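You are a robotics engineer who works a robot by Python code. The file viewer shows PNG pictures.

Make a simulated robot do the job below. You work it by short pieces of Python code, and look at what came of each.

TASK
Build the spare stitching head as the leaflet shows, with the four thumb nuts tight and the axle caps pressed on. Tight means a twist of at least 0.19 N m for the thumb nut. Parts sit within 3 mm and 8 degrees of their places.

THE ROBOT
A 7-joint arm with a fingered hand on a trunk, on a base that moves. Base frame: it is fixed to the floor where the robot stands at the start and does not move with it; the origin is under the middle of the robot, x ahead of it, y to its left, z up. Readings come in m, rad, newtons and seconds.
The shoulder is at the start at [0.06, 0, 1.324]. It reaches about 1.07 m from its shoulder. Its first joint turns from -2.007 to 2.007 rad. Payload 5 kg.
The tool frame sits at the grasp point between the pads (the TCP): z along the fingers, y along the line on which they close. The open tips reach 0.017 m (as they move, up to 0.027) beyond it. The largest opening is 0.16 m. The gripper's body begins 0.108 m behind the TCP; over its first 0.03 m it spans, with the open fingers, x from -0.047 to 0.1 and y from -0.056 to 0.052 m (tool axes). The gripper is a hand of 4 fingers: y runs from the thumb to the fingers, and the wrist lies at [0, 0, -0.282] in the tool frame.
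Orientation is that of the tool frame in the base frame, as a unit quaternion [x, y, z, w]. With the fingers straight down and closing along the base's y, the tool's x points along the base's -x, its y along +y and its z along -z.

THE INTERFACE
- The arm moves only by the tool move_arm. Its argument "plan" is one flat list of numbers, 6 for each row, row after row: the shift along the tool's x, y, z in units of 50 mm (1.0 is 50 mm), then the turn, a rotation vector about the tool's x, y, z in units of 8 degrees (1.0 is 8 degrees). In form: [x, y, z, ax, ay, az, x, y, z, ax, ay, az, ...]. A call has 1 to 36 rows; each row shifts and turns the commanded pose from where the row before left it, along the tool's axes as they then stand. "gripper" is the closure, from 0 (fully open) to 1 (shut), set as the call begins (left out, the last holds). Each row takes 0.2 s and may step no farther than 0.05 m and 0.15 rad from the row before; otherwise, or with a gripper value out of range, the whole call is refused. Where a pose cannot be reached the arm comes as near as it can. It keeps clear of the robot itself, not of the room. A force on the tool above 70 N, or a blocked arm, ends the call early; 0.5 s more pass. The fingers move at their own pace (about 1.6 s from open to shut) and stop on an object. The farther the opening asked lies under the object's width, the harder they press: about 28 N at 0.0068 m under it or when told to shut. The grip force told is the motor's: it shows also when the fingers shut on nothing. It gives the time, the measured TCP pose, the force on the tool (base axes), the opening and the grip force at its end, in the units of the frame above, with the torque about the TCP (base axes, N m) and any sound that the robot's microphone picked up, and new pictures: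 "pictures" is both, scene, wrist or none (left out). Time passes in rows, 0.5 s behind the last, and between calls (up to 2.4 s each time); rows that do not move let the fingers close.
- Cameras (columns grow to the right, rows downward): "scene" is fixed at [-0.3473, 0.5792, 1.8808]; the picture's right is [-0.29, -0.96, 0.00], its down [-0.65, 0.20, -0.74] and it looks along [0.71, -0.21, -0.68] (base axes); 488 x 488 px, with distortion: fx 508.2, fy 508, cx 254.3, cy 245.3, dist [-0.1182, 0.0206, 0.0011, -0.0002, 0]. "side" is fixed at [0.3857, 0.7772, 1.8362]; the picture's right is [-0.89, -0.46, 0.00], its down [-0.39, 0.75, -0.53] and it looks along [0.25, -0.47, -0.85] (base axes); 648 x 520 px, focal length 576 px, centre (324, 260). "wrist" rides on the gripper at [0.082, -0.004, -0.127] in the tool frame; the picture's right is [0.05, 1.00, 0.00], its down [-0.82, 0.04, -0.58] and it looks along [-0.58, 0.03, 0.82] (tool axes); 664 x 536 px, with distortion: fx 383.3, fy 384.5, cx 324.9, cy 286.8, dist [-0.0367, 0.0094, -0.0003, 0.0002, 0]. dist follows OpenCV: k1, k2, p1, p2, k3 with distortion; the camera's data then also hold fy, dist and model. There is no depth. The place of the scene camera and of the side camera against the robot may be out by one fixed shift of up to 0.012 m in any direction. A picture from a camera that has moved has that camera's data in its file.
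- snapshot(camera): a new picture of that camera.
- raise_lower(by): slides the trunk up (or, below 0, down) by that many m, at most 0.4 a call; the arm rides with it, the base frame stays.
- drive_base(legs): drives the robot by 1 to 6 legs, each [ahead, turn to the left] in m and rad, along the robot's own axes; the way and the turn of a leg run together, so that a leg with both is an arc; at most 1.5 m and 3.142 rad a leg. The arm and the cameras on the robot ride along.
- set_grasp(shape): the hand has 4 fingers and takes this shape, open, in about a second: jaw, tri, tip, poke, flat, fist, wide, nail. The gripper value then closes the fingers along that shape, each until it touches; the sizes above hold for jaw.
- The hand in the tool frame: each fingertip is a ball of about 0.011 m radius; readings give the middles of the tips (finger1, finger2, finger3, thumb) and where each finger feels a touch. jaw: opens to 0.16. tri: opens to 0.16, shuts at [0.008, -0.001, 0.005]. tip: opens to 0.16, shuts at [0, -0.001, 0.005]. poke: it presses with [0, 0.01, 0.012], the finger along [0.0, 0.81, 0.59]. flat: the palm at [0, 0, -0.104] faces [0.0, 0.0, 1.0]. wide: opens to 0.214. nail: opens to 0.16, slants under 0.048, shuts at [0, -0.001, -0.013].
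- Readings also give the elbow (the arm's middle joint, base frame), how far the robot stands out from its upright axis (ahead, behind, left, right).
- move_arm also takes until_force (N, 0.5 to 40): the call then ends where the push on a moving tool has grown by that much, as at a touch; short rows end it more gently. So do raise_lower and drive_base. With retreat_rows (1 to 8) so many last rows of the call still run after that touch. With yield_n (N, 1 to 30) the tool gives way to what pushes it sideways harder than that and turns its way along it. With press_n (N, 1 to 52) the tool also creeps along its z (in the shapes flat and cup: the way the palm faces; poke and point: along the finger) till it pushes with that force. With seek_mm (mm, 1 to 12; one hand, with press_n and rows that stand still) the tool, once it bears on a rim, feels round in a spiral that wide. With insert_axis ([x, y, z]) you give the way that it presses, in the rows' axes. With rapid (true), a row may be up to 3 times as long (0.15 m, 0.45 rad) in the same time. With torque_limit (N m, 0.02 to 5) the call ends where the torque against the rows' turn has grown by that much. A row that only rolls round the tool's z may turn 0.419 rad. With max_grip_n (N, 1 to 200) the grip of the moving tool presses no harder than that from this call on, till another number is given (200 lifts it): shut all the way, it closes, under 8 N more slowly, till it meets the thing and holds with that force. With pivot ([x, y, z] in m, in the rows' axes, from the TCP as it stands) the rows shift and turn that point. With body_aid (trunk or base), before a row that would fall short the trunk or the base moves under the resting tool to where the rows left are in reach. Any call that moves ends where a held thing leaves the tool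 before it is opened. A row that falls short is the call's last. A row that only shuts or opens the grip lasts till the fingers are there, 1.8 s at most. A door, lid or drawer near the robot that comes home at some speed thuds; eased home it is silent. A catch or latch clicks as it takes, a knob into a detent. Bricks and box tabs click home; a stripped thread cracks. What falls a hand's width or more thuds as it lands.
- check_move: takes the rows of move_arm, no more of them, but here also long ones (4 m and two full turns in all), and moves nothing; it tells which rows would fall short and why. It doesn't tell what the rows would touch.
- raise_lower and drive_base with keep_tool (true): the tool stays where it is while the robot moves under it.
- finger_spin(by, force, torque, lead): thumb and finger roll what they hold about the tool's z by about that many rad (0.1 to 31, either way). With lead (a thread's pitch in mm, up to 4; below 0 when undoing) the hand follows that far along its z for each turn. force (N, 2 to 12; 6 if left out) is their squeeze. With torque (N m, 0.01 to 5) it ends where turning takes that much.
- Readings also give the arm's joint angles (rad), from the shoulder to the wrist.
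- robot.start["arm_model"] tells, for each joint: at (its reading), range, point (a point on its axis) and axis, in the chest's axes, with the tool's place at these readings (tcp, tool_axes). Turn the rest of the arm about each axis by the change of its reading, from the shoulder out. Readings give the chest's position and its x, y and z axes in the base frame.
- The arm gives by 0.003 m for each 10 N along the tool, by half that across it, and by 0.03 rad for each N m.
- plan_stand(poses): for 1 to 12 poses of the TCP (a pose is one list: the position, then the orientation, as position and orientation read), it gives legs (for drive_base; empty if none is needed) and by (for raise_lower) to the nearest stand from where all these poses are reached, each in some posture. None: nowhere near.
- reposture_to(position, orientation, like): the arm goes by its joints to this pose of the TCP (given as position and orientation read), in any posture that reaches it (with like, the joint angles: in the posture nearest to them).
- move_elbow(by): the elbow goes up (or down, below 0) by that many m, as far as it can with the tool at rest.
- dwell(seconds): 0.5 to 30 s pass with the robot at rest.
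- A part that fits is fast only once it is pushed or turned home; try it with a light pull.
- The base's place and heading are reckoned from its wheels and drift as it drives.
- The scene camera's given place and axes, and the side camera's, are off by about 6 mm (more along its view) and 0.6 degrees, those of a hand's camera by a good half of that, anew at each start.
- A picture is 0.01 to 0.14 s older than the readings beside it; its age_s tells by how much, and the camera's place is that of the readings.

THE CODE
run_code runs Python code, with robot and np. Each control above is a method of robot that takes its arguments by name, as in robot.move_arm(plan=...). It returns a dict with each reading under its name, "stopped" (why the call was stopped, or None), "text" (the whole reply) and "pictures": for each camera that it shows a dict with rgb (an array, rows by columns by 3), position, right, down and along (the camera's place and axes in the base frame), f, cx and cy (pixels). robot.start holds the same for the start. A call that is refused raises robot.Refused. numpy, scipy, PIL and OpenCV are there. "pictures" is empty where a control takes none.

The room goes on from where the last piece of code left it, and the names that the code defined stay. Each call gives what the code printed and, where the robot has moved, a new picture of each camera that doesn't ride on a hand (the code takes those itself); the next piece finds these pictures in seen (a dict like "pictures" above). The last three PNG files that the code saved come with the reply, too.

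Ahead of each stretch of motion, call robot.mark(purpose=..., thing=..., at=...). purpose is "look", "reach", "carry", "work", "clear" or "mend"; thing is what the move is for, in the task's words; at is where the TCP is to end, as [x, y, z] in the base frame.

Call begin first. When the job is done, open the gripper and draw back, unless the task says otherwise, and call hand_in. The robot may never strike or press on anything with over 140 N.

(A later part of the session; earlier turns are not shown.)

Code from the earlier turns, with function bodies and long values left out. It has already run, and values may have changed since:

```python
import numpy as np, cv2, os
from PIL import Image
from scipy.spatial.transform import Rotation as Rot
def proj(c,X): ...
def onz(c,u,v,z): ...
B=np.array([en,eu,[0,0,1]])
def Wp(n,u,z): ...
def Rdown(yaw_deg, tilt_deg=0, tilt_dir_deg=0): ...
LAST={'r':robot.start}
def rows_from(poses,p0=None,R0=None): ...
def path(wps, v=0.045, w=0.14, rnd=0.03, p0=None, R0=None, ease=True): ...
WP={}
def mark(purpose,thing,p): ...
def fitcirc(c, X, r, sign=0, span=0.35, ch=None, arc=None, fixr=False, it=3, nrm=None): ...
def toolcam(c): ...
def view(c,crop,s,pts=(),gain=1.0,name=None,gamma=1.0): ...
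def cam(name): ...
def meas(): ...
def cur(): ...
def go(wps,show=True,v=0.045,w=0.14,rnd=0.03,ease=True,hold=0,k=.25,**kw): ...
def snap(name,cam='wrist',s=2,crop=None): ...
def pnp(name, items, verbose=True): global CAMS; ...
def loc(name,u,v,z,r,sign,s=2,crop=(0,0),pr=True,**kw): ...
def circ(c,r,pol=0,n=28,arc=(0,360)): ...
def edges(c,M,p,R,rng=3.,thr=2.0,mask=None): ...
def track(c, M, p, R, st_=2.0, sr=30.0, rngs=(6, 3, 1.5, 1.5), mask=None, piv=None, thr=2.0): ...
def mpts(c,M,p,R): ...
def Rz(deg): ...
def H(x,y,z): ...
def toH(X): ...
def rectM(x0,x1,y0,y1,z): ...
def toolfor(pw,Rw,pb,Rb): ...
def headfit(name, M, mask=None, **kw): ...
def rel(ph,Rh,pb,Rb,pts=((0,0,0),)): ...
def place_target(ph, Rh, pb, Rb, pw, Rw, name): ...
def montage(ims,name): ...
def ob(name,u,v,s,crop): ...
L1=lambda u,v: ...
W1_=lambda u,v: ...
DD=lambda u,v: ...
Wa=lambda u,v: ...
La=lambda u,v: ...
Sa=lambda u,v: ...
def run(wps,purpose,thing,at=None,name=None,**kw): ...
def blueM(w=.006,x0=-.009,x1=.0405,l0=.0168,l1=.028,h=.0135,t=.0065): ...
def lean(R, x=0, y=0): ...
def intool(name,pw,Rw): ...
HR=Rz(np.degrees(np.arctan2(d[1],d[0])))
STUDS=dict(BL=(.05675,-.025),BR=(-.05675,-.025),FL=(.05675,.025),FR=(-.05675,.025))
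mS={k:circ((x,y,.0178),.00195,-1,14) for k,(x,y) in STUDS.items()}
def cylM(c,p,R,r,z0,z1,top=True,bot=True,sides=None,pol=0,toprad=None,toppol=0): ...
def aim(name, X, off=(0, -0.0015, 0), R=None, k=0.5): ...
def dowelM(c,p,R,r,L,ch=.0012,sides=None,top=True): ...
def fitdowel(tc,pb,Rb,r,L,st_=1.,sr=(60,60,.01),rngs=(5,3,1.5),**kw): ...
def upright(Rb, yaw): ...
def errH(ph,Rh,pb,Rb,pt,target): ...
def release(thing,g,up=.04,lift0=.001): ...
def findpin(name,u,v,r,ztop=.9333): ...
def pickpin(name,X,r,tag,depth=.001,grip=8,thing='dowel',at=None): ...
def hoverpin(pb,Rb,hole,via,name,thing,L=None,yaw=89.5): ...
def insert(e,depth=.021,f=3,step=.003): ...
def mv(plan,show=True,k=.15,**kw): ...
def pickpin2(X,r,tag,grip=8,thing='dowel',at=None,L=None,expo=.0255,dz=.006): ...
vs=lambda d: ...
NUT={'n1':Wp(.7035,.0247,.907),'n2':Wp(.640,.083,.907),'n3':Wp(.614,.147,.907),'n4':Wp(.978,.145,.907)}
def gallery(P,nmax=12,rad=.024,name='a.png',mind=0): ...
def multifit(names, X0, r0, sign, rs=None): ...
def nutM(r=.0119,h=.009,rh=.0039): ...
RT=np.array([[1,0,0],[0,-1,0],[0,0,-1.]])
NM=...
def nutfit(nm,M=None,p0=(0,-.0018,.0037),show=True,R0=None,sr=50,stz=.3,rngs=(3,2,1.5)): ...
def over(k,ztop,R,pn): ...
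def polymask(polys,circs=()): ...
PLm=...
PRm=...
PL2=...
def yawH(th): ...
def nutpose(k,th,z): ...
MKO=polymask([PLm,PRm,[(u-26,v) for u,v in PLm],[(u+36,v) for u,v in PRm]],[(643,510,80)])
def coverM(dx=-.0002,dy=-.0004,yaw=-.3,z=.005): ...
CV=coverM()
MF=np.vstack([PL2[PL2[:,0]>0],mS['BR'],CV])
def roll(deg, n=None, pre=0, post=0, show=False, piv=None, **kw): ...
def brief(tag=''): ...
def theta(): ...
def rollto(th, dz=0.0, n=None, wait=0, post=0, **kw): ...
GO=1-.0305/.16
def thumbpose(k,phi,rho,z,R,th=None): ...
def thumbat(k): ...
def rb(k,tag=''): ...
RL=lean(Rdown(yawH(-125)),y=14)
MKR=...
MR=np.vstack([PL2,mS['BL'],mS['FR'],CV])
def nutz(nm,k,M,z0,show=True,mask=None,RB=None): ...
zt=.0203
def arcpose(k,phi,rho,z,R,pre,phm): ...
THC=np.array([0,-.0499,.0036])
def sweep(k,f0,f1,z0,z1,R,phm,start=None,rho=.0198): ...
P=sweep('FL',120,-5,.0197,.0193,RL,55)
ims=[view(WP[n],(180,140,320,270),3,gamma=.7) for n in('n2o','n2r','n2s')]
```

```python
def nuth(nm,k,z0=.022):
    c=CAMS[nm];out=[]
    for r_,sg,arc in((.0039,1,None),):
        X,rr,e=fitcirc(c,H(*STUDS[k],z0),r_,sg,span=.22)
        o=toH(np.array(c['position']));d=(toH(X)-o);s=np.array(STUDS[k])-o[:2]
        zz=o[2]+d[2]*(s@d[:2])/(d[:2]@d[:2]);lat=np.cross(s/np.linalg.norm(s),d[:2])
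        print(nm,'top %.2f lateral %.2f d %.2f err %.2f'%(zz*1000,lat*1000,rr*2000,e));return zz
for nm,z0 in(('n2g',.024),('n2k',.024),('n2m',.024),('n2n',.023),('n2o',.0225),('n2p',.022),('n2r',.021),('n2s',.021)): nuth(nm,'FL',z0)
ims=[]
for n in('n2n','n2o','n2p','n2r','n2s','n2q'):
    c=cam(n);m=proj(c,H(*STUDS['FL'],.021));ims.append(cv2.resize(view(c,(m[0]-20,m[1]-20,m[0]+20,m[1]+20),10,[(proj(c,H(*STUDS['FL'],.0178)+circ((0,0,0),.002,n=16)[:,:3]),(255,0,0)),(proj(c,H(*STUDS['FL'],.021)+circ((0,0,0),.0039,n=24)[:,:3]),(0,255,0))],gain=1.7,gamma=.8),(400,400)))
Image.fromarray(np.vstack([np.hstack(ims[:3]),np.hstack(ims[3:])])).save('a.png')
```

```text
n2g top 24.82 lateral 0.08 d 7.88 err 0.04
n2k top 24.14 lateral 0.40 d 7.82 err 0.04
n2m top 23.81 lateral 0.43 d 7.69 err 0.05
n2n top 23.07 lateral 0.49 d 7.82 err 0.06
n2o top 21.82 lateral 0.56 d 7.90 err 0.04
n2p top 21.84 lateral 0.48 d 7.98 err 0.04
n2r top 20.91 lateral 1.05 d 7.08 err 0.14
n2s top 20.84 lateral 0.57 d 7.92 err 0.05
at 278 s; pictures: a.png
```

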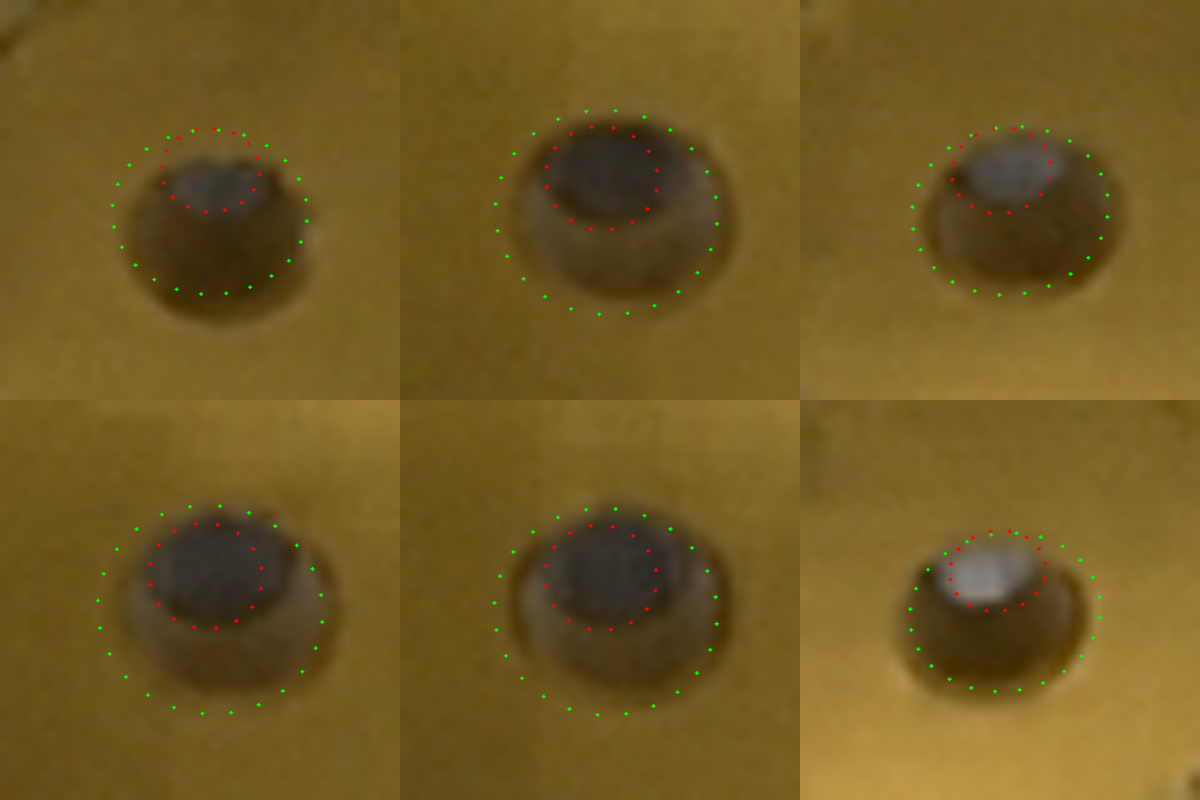

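```python
def onp(k,f,z,R,phm,r_=.0198):
    p,_=thumbpose(k,f,r_,z,R,THC);y=R[:,1].copy();y[2]=0;y/=np.linalg.norm(y)
    return p+y*.001*np.cos(np.radians(f-phm)),R
mv(rows_from([onp('FL',118,.0193,RL,55,.0215)]+[onp('FL',f,.0193,RL,55) for f in(102,86,70)])+[0]*12,k=0,show=False);rb('FL');print(LAST['r']['ft_torque'],LAST['r']['ft_force'])
snap('n2t',s=0);headfit('n2t',MR,MKR|MKO,rngs=(3,2,1.5));nuth('n2t','FL',.021)
```

```text
t 279.9 phi 72 rho 20.6 z 18.8 Fr 4.1 Ft 2.1 Fz -0.9 [0.0004, -0.0497, 0.0042] ['-', '-', '-', (3, -40, 6)] 
[-0.04, 0.04, 0.12] [-4.7, -1.9, -2.0]
head {'n': 237, 'med': 0.21, 'd': array([ 0.7,  0.2, -0.5,  0.5,  1.5, -4.6]), 'sd': array([0.11, 0.11, 0.21, 1.82, 1.44, 0.92])} tool [ 0.5722 -0.0472  0.9879] yaw 54.60 cmd-true [ 3.3 -0.2  0.4] -0.12
n2t top 20.83 lateral 0.45 d 7.87 err 0.04
at 280 s; pictures: scene, side
```

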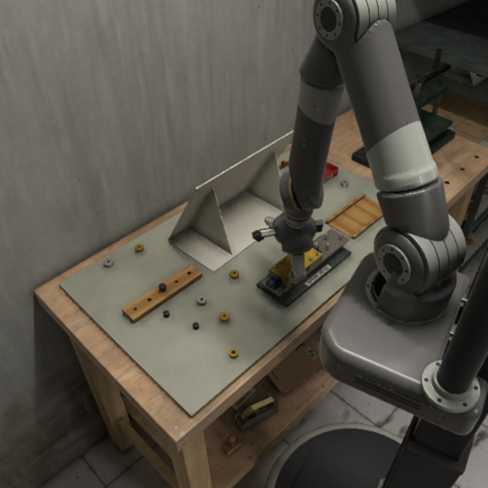

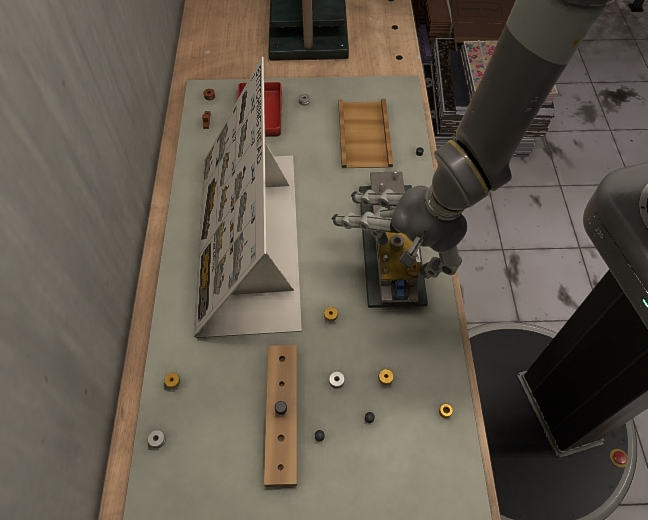

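```python
def loop(k,f0,f1,fs,z0,z1,R,phm,rho=.0185):
    # from fs on the rim to the arc's end, back clear of the rim, and on again as far as fs
    n1=int(np.ceil(abs(fs-f1)/18));n2=int(np.ceil(abs(f0-2-fs)/18))
    P=[onp(k,f,z0,R,phm,rho) for f in np.linspace(fs,f1,n1+1)[1:]]
    P.append(thumbpose(k,f1+1,.0275,z0,R))
    P+=[thumbpose(k,f,.0295,z1,R) for f in np.linspace(f1,f0,6)[1:]]
    P.append(onp(k,f0-2,z1,R,phm,rho+.0012))
    P+=[onp(k,f,z1,R,phm,rho) for f in np.linspace(f0-2,fs,n2+1)[1:]]
    return P
def rimF(k):
    r=LAST['r'];a=np.radians(thumbat(k)[0]);F=HR.T@np.array(r.get('mean force',r['ft_force']));return F[0]*np.cos(a)+F[1]*np.sin(a),-F[0]*np.sin(a)+F[1]*np.cos(a)
z=.0193
for j in range(3):
    z1=max(z-.0003,.0185)
    mv(rows_from(loop('FL',120,-5,70,z,z1,RL,55))+[0]*12,k=0,show=False);rb('FL');z=z1
    snap('n2u',s=0);headfit('n2u',MR,MKR|MKO,rngs=(3,2,1.5));nuth('n2u','FL',.020)
    if rimF('FL')[1]>4.2 or LAST['r']['stopped']: break
snap('n2u');0
```

```text
t 283.8 phi 70 rho 21.6 z 18.7 Fr 5.9 Ft 2.8 Fz 0.6 [0.0004, -0.0497, 0.0042] ['-', '-', '-', (2, -40, 7)] 
head {'n': 238, 'med': 0.26, 'd': array([ 1. , -0.2, -1.1,  0.5,  1.4, -3.6]), 'sd': array([0.11, 0.1 , 0.22, 1.81, 1.49, 0.96])} tool [ 0.5726 -0.0468  0.9873] yaw 54.65 cmd-true [ 4.1 -1.1  0.7] -0.18
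n2u top 20.40 lateral 0.42 d 7.88 err 0.05
 t 287.6 phi 77 rho 21.4 z 17.1 Fr 6.7 Ft 4.9 Fz 0.7 [0.0004, -0.0497, 0.0042] ['-', '-', '-', (5, -41, 5)] 
head {'n': 240, 'med': 0.23, 'd': array([ 0.5,  0.1, -0.4,  0.5,  1.6, -3.5]), 'sd': array([0.11, 0.1 , 0.21, 1.79, 1.43, 0.92])} tool [ 0.5721 -0.0483  0.9862] yaw 54.87 cmd-true [4.7 0.4 1.5] -0.40
n2u top 20.06 lateral 0.36 d 7.78 err 0.07
at 288 s; pictures: scene, side, n2u.png
```

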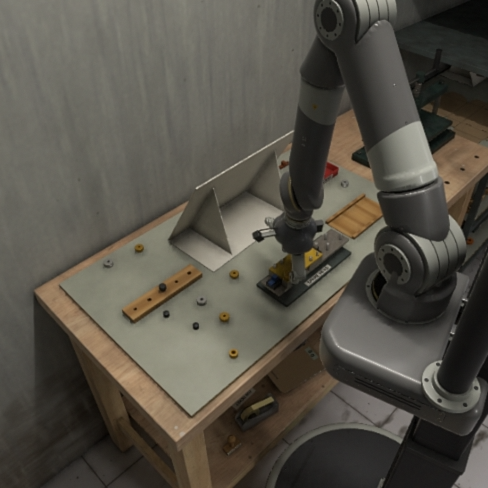

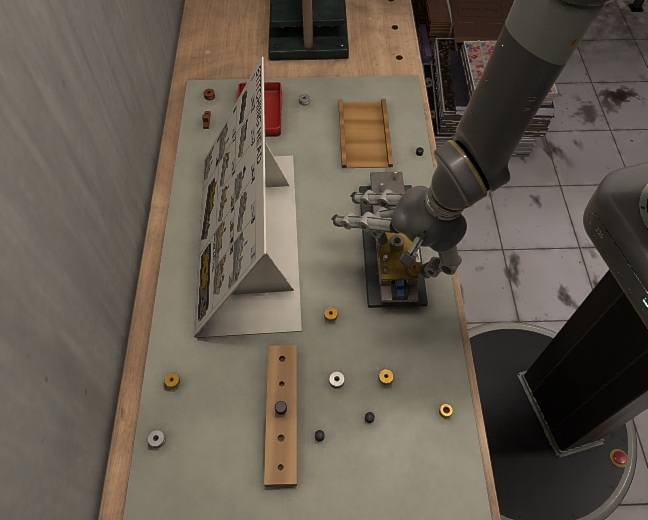

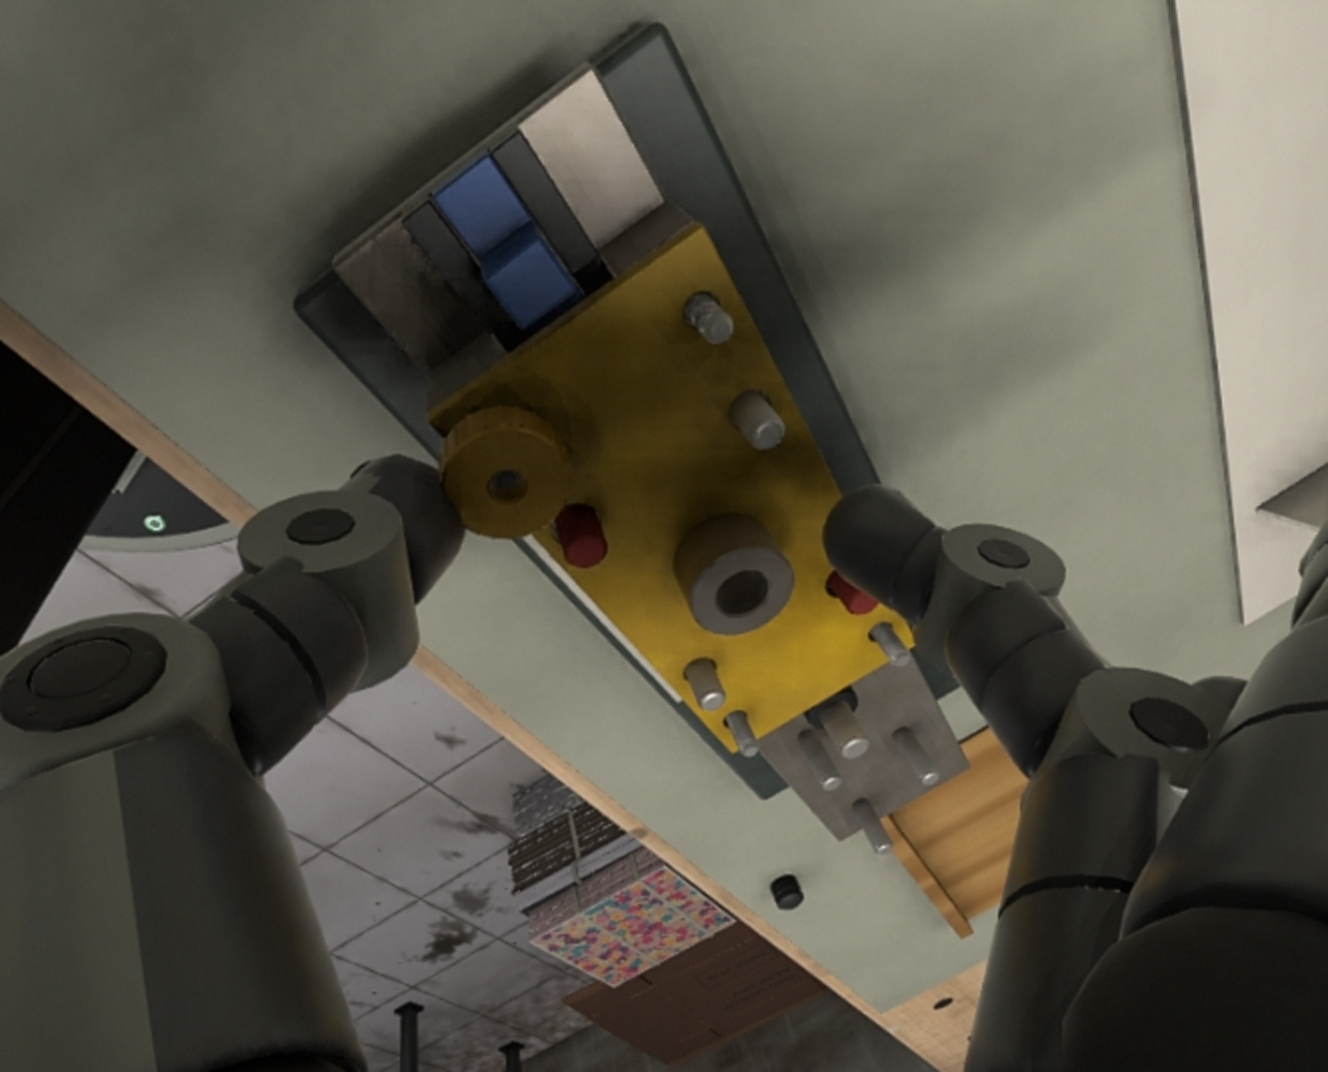

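```python
def topinch(k,th,RLk,z=.0248,gap=.0315):
    ph_,rho,zz=thumbat(k);g,R=nutpose(k,th,z)
    a=thumbpose(k,ph_,.027,zz/1000+.004,RLk);b=thumbpose(k,ph_,.028,zz/1000+.014,RLk)
    mv(rows_from([a,b]),k=0,show=False)
    go([(g+[0,0,.02],R),(g+[0,0,.007],R)],v=.012,rnd=.004,k=0,gripper=1-gap/.16,show=False)
    go([(g,R)],v=.004,ease=False,k=0,show=False);brief()
PIV=np.array([-.0002,-.0015,0])
topinch('FL',-85,RL)
snap('n2v');headfit('n2v',MF,MKO,rngs=(3,2,1.5));nuth('n2v','FL',.020);print(nutfit('n2v',stz=1)[0])
```

```text
t 292.3 [56.2 24.4 25.1] th -85.2 F [-0.9  0.   0.5] Tz -0.01 gap 0.031 g 0.1 []  
head {'n': 211, 'med': 0.19, 'd': array([ 0.7, -0.3, -0.8, -0.1, -0.6, -1.4]), 'sd': array([0.21, 0.15, 0.3 , 1.88, 1.64, 1.5 ])} tool [ 0.5566 -0.0265  0.9774] yaw 94.25 cmd-true [-0.5  0.6  0.7] 0.23
n2v top 21.66 lateral 0.72 d 7.80 err 0.07
n2v [ 0.21 -1.16  2.96] {'n': 76, 'med': 0.23, 'd': array([  0.2,   0.6,  -0.7, -14.6,  -9.5,   0. ]), 'sd': array([ 0.4 ,  0.15,  0.67, 31.07, 23.67,  0.01])}
[ 0.0002 -0.0012  0.003 ]
at 292 s; pictures: scene, side, n2v.png
```

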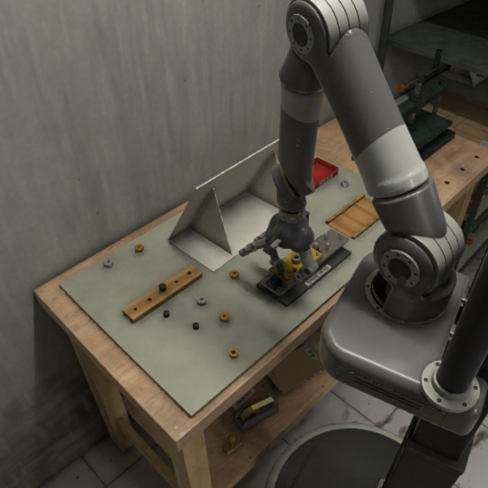

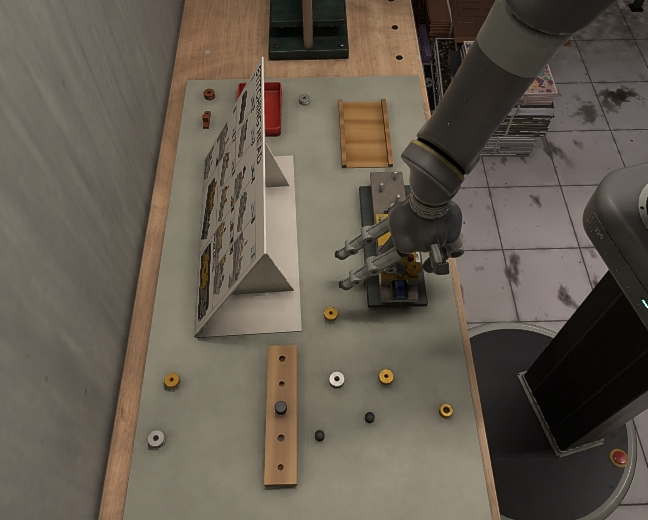

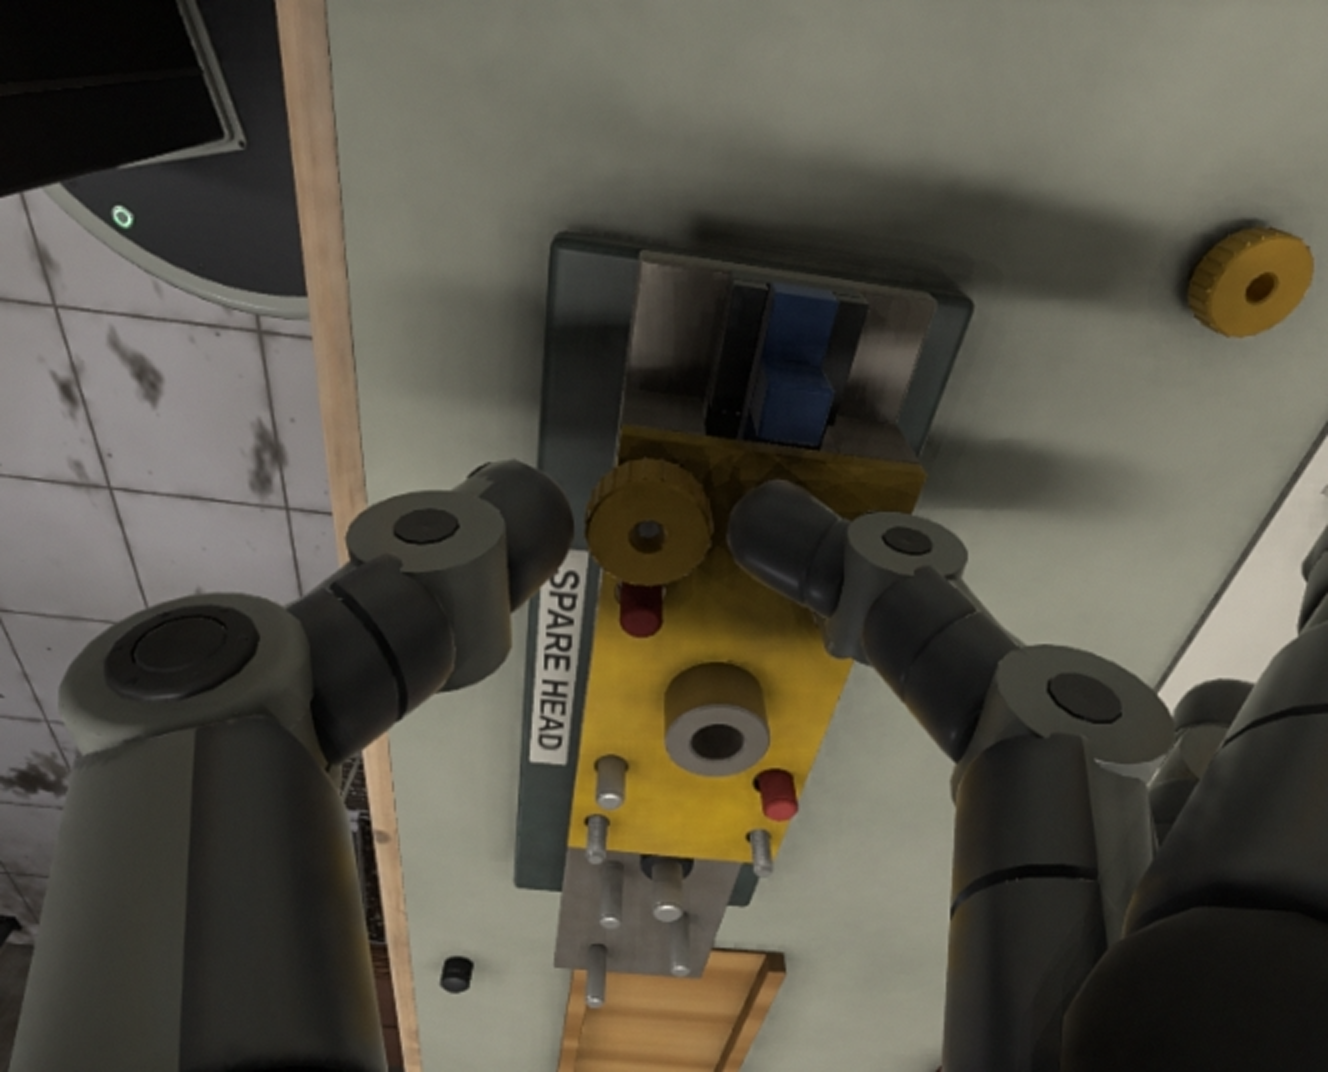

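```python
mv([0]*6,gripper=1,max_grip_n=18,k=0,show=False);brief('grip');print(LAST['r']['fingertips'])
def tq():
    r=LAST['r'];p,R=meas();return (np.array(r['ft_torque'])+np.cross(-R@PIV,r['ft_force']))[2]
rollto(-115,n=8,torque_limit=.24);brief('tighten');print(LAST['r']['stopped'],LAST['r']['fingertips'],tq())
snap('n2w',s=0)
print([l for l in LAST['r']['text'].split('\n') if 'torque' in l or 'sound' in l or 'hear' in l])
```

```text
grip t 293.6 [56.4 24.2 24.6] th -85.3 F [ 0.1 -0.5  1. ] Tz -0.05 gap 0.0213 g 17.9 ['-', (1, 13, 6), '-', (-2, -13, 3)]  
[[0.0297, 0.1148, -0.0065], [-0.0007, 0.0188, 0.0054], [-0.0305, 0.1133, -0.0053], [0.0001, -0.0226, 0.0041]]
tighten t 295.8 [57.4 26.  25.8] th -114.5 F [ 0.4 -2.2 -0.3] Tz 0.17 gap 0.0207 g 18.3 ['-', (0, 12, 5), '-', (-1, -12, 4)]  
None [[0.0299, 0.0953, 0.0041], [-0.0007, 0.0188, 0.0054], [-0.0296, 0.0945, 0.0047], [0.0003, -0.0221, 0.0032]] 0.17153469754890488
['ft_torque: [0.01, -0.04, 0.17]']
at 296 s; pictures: scene, side
```

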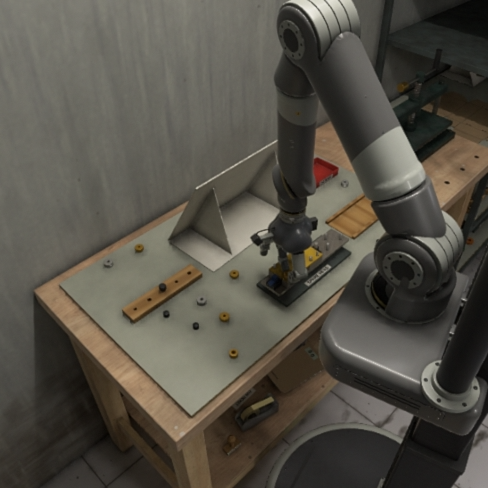

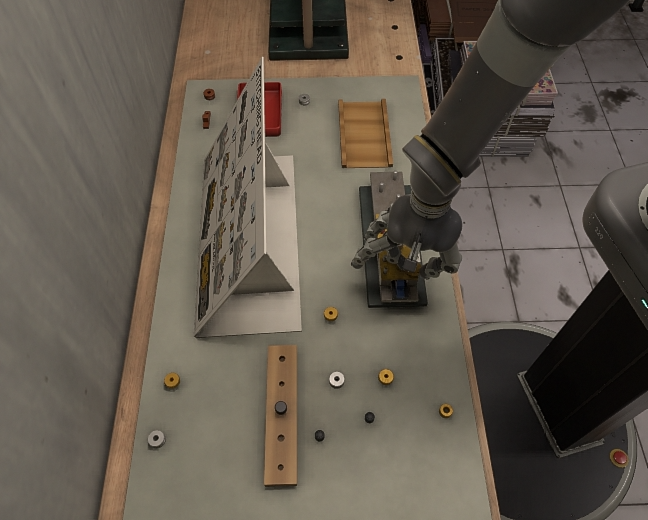

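```python
rollto(-123,n=3,post=0,torque_limit=.13);brief('tighten');print(tq())
snap('n2x',s=0)
ims=[view(WP[n],(280,220,370,300),5,gain=1.7,gamma=.8) for n in('n2v','n2w','n2x')];Image.fromarray(np.hstack(ims)).save('a.png')
```

```text
tighten t 296.9 [57.3 26.  25.9] th -122.6 F [ 0.5 -1.3 -0.3] Tz 0.18 gap 0.0207 g 18.1 ['-', (-1, 12, 6), '-', (1, -12, 4)]  
0.18156691983464374
at 297 s; pictures: scene, side, a.png
```

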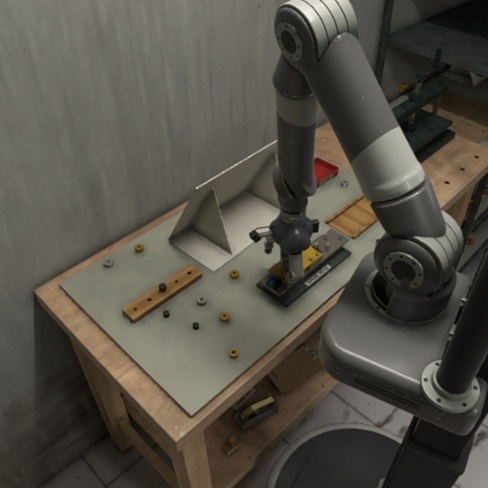

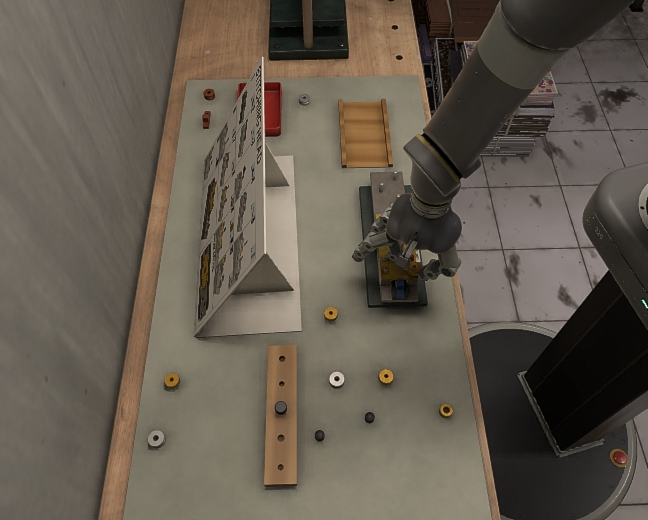

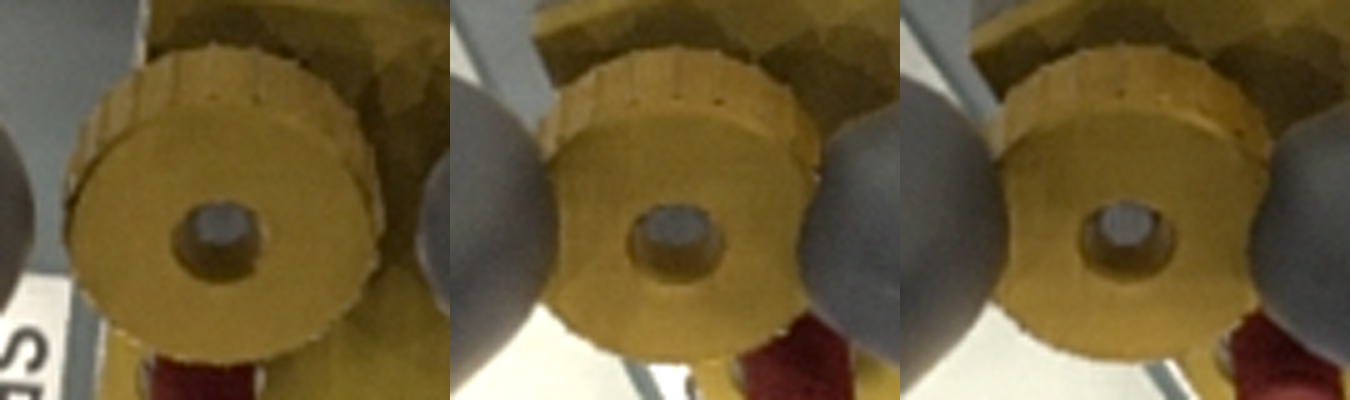

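```python
rollto(-88,gripper=GO,wait=1);brief('back');snap('n2y',s=0)
mv([0]*6,gripper=1,max_grip_n=25,k=0,show=False);brief('grip')
rollto(-123,n=9,torque_limit=.26);brief('tighten');print(LAST['r']['stopped'],LAST['r']['fingertips'],tq())
snap('n2z',s=0)
r=robot.snapshot(camera='wrist');print({k:v for k,v in r.items() if k!='pictures'})
ims=[view(WP[n],(280,220,370,300),5,gain=1.7,gamma=.8) for n in('n2x','n2y','n2z')];Image.fromarray(np.hstack(ims)).save('a.png')
```

```text
back t 299.0 [56.8 25.6 25.7] th -87.6 F [ 1.7 -0.   0.2] Tz 0.01 gap 0.0302 g 0.0 []  
grip t 300.3 [57.9 25.5 25.5] th -88.2 F [-0.6  0.6  0.6] Tz -0.01 gap 0.0193 g 25.7 ['-', (0, 11, 6), '-', (0, -13, 5)]  
tighten t 304.1 [61.  23.2 26.2] th -122.5 F [ 8.2 -4.3 -0.4] Tz 0.29 gap 0.0188 g 25.3 ['-', (-3, 12, 6), '-', (-1, -12, 4)]  
None [[0.0295, 0.1028, 0.0027], [0.0003, 0.0176, 0.0065], [-0.0298, 0.0955, 0.0045], [-0.0001, -0.0213, 0.0048]] 0.3040599175753069
{'stopped': None, 'text': 'taken', 'taken': ''}
at 304 s; pictures: scene, side, a.png
```

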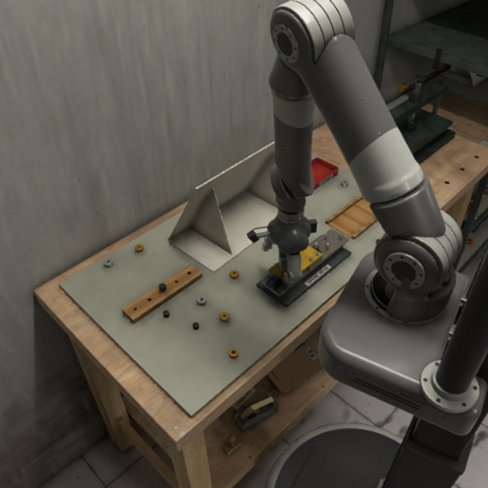

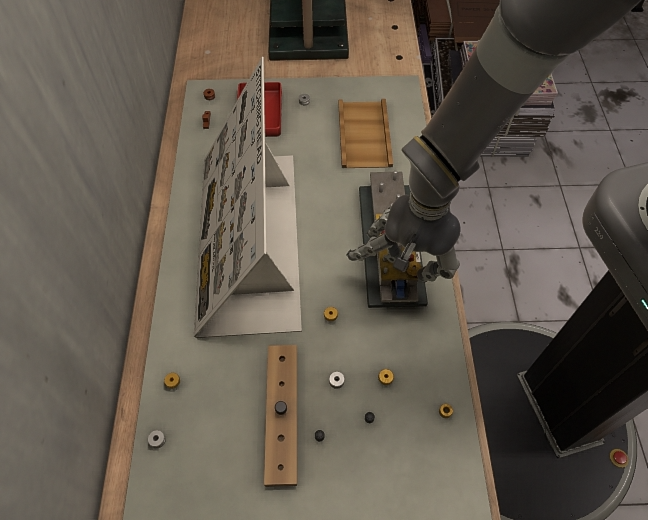

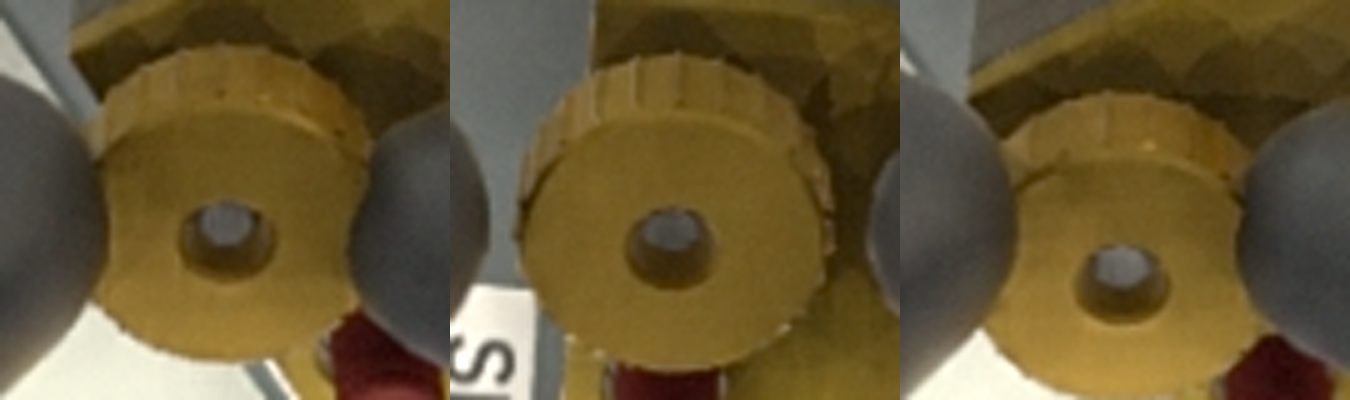

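```python
sd=dict(CAMS['D0']);sd['rgb']=seen['side']['rgb']
def sideloc(u,v,z,r,sign,sd=sd):
    X=onz(sd,u,v,z);X2,r2,e=fitcirc(sd,X,r,sign);print('side',B@X2,'d %.1f e %.2f'%(r2*2000,e));return X2
X4=sideloc(171.3,379.3,.907,.012,1)
for nm_,(u,v,z,r_,sg) in dict(n3=(385.7,376,.907,.012,1),r1=(336.5,378.8,.905,.012,-1),r2=(155.7,437.7,.905,.012,-1),bush=(445.5,409.8,.903,.010,-1),c2=(369,416,.904,.007,1),c3=(319.3,434.5,.904,.007,1),c1=(419.5,150.5,.904,.007,1),r3=(304.3,98.5,.905,.012,-1)).items():
    print(nm_,end=' ');sideloc(u,v,z,r_,sg)
NUT['n4']=Wp(*(B@X4)[:2],.907)
R4=Rdown(-90);g4=NUT['n4']+[0,0,.0035]-R4@[0,-.0018,0]
p,R=cur()
wps=[(p+[0,0,.05],R),(Wp(.62,.20,1.05),Rdown(-10)),(Wp(.90,.215,1.01),R4),(g4+[0,0,.038],R4)]
pl=path(wps)
print(len(pl)//6,robot.check_move(plan=pl+rows_from([(g4,R4)],*wps[-1]))['text'])
```

```text
side [0.9769 0.1421 0.907 ] d 29.1 e 0.32
n3 side [0.615  0.1504 0.907 ] d 25.0 e 0.43
r1 side [0.698  0.1482 0.905 ] d 25.3 e 0.10
r2 side [0.9924 0.2371 0.905 ] d 25.2 e 0.13
bush side [0.5203 0.2075 0.903 ] d 19.9 e 0.11
c2 side [0.6472 0.215  0.904 ] d 16.8 e 0.29
c3 side [0.7301 0.2419 0.904 ] d 17.2 e 0.27
c1 side [ 0.4953 -0.3593  0.904 ] d 15.3 e 0.32
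r3 side [ 0.7419 -0.531   0.905 ] d 21.2 e 0.28
24 every row is in reach
fingertips at the last pose, as now bent (base frame): [[0.704, 0.527, 0.908], [0.763, 0.595, 0.903], [0.68, 0.582, 0.905], [0.797, 0.614, 0.905]]
at 304 s; pictures: scene, side
```

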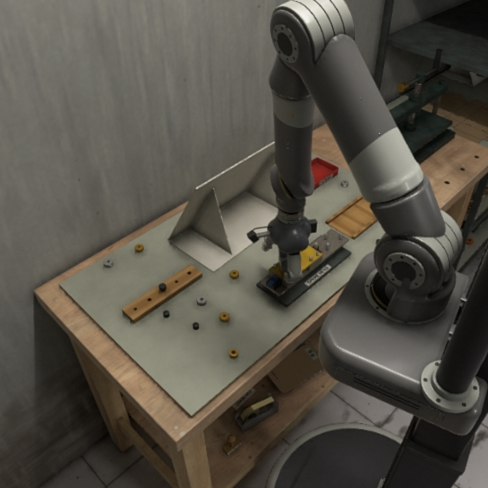

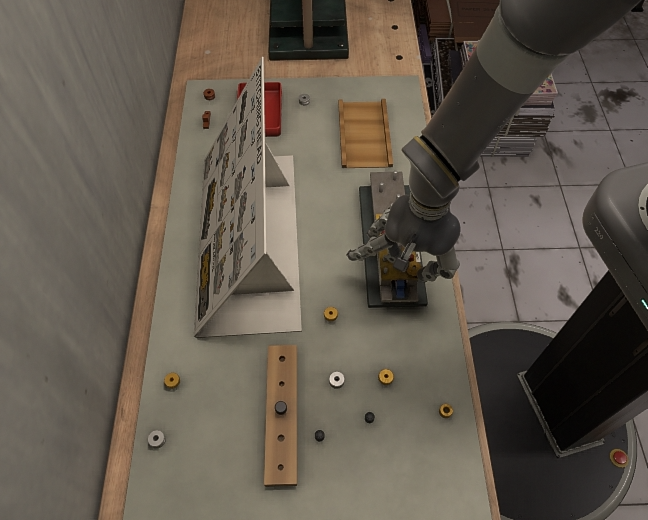

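```python
p,R=cur();mark('clear','thumb nut',p+[0,0,.05])
mv([0]*6,gripper=1-.036/.16,k=0,show=False);brief('open')
wps=[(p+[0,0,.055],R),(Wp(.62,.20,1.05),Rdown(-10)),(Wp(.90,.215,1.01),R4),(g4+[0,0,.038],R4)]
run(wps,'reach','thumb nut',at=g4,rnd=.025,gripper=1-.039/.16,k=.1)
snap('n4a');0
```

```text
open t 306.4 [61.8 23.  25.1] th -122.3 F [0. 0. 0.] Tz 0.00 gap 0.0364 g 0.1 []  
t 311.7 nuz [0.9753 0.1419 0.9477] yaw -90.27 cmd-meas [-0.2  0.2  0.8] 0.27 zax [-0.0049 -0.0075] F [0.3 0.3 0.3] T [0.01 0.02 0.02] gap 0.0388 grip 0.0 stopped: None
   tips [-0.0002, 0.0301, 0.0058] [0.0, -0.0322, 0.0037] q [-0.152, 1.546, -1.08, 0.623, 0.675, 1.573, 2.517]
at 312 s; pictures: scene, side, n4a.png
```

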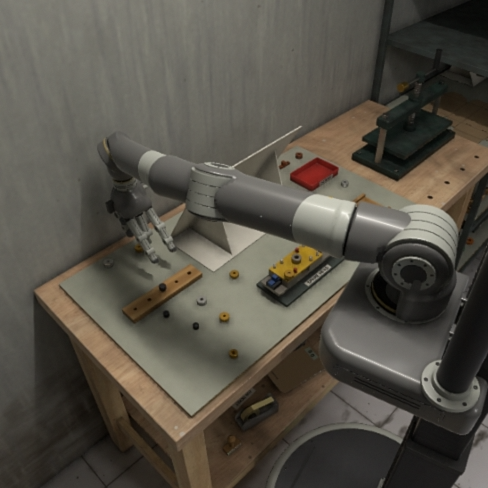

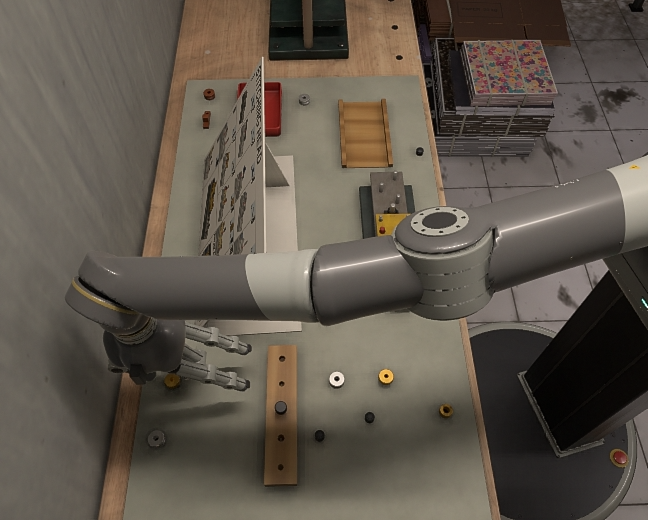

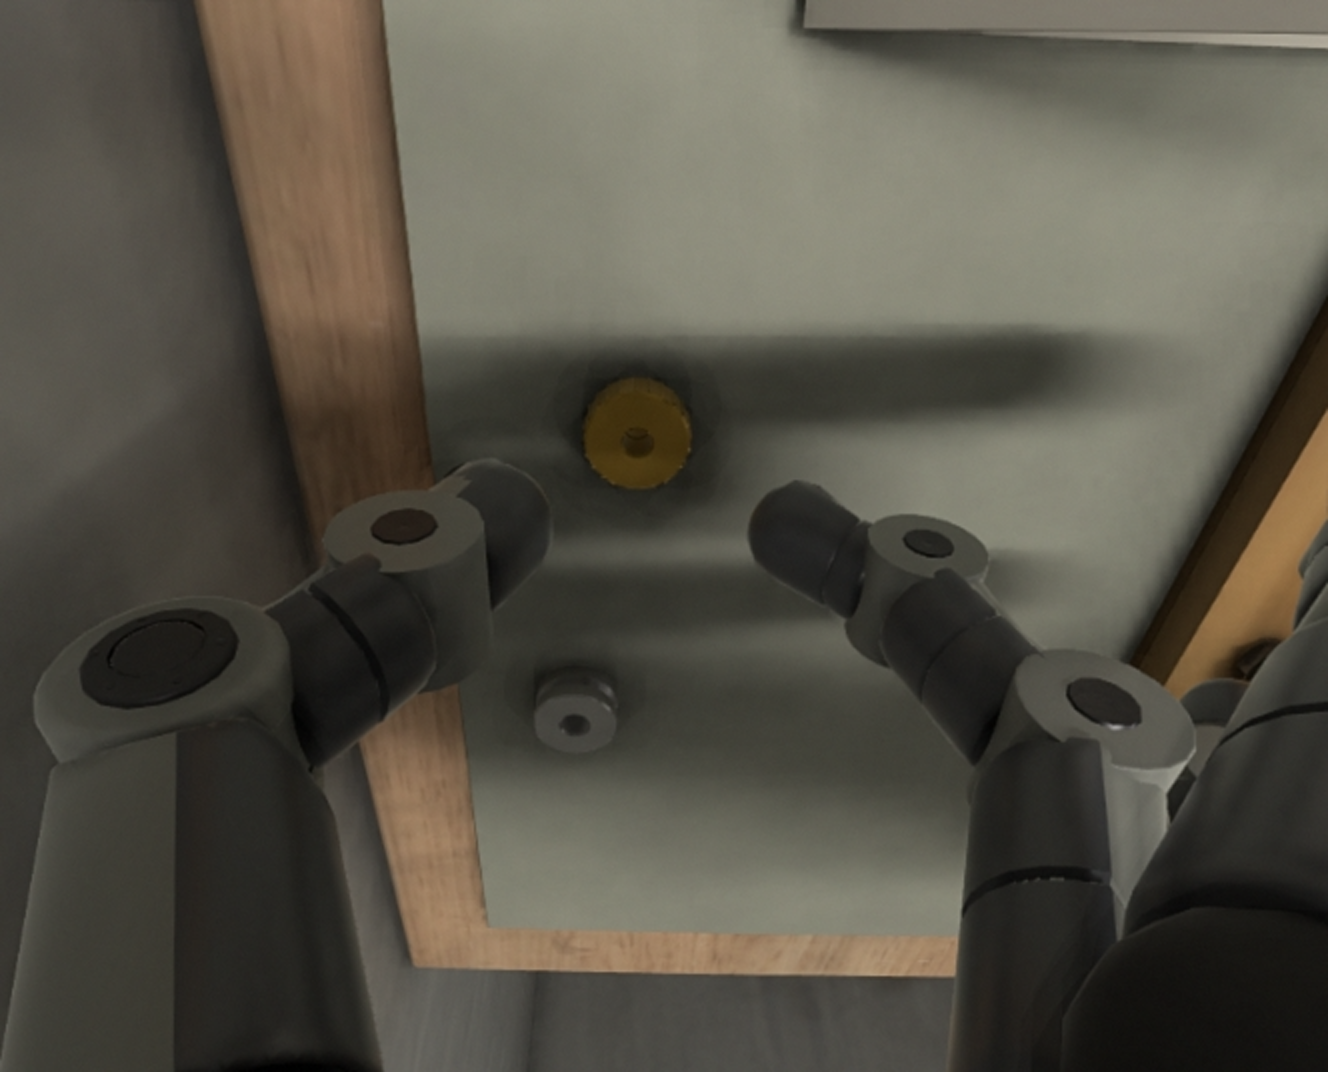

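```python
X=loc('n4a',637,442,.907,.0038,1);Xr2=loc('n4a',573,725,.905,.0048,1)
def picknut(X,R,tag,dz=.0035,grip=8,M=None,pb0=(0,-.0018,.0037),thing='thumb nut',at=None,tol=.0013):
    g=X+[0,0,dz]-R@[0,-.0018,0]
    go([(g+[0,0,.009],R)],v=.012,k=.1,show=False)
    mv(rows_from([(g+[0,0,z],R) for z in(.006,.0035,.0015,0)]),until_force=2.5,k=.2)
    c=snap(tag+'c',s=0);tc=toolcam(c);M=NM[:20] if M is None else M
    pb,Rb=intool(tag+'c',X,B.T);pb,Rb,i=track(tc,M,pb,RT,st_=np.array([1,1,.2]),sr=1.,rngs=(4,2,1.5));print('in tool',np.round(pb*1000,1),i['med'])
    return pb
pb=picknut(X,R4,'n4')
snap('n4c');0
```

```text
n4a [0.978  0.1401 0.907 ] d 7.98 err 0.04 moved 0.2px
n4a [0.9933 0.2371 0.905 ] d 9.46 err 0.09 moved 0.9px
t 314.5 nuz [0.9772 0.1405 0.9105] yaw -90.17 cmd-meas [-1.  -0.4  0. ] 0.17 zax [-0.0014 -0.0055] F [ 0.8 -0.2  0.7] T [ 0.   -0.04  0.04] gap 0.0391 grip 0.0 stopped: stopped in row 4: the force on the tool changed by as much as was asked; the commanded pose now lies on the row's line, as far along as the tool got
   tips [-0.0002, 0.0301, 0.0058] [0.0, -0.0322, 0.0037] q [-0.115, 1.607, -1.065, 0.55, 0.695, 1.527, 2.562] {'touch': [None, None, None, [-0.0077, -0.0366, 0.0189]], 'stopped in row 4': "the force on the tool changed by as much as was asked; the commanded pose now lies on the row's line, as far along as the tool got"}
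in tool [ 0.5 -2.2  3.6] 0.13
at 314 s; pictures: scene, side, n4c.png
```

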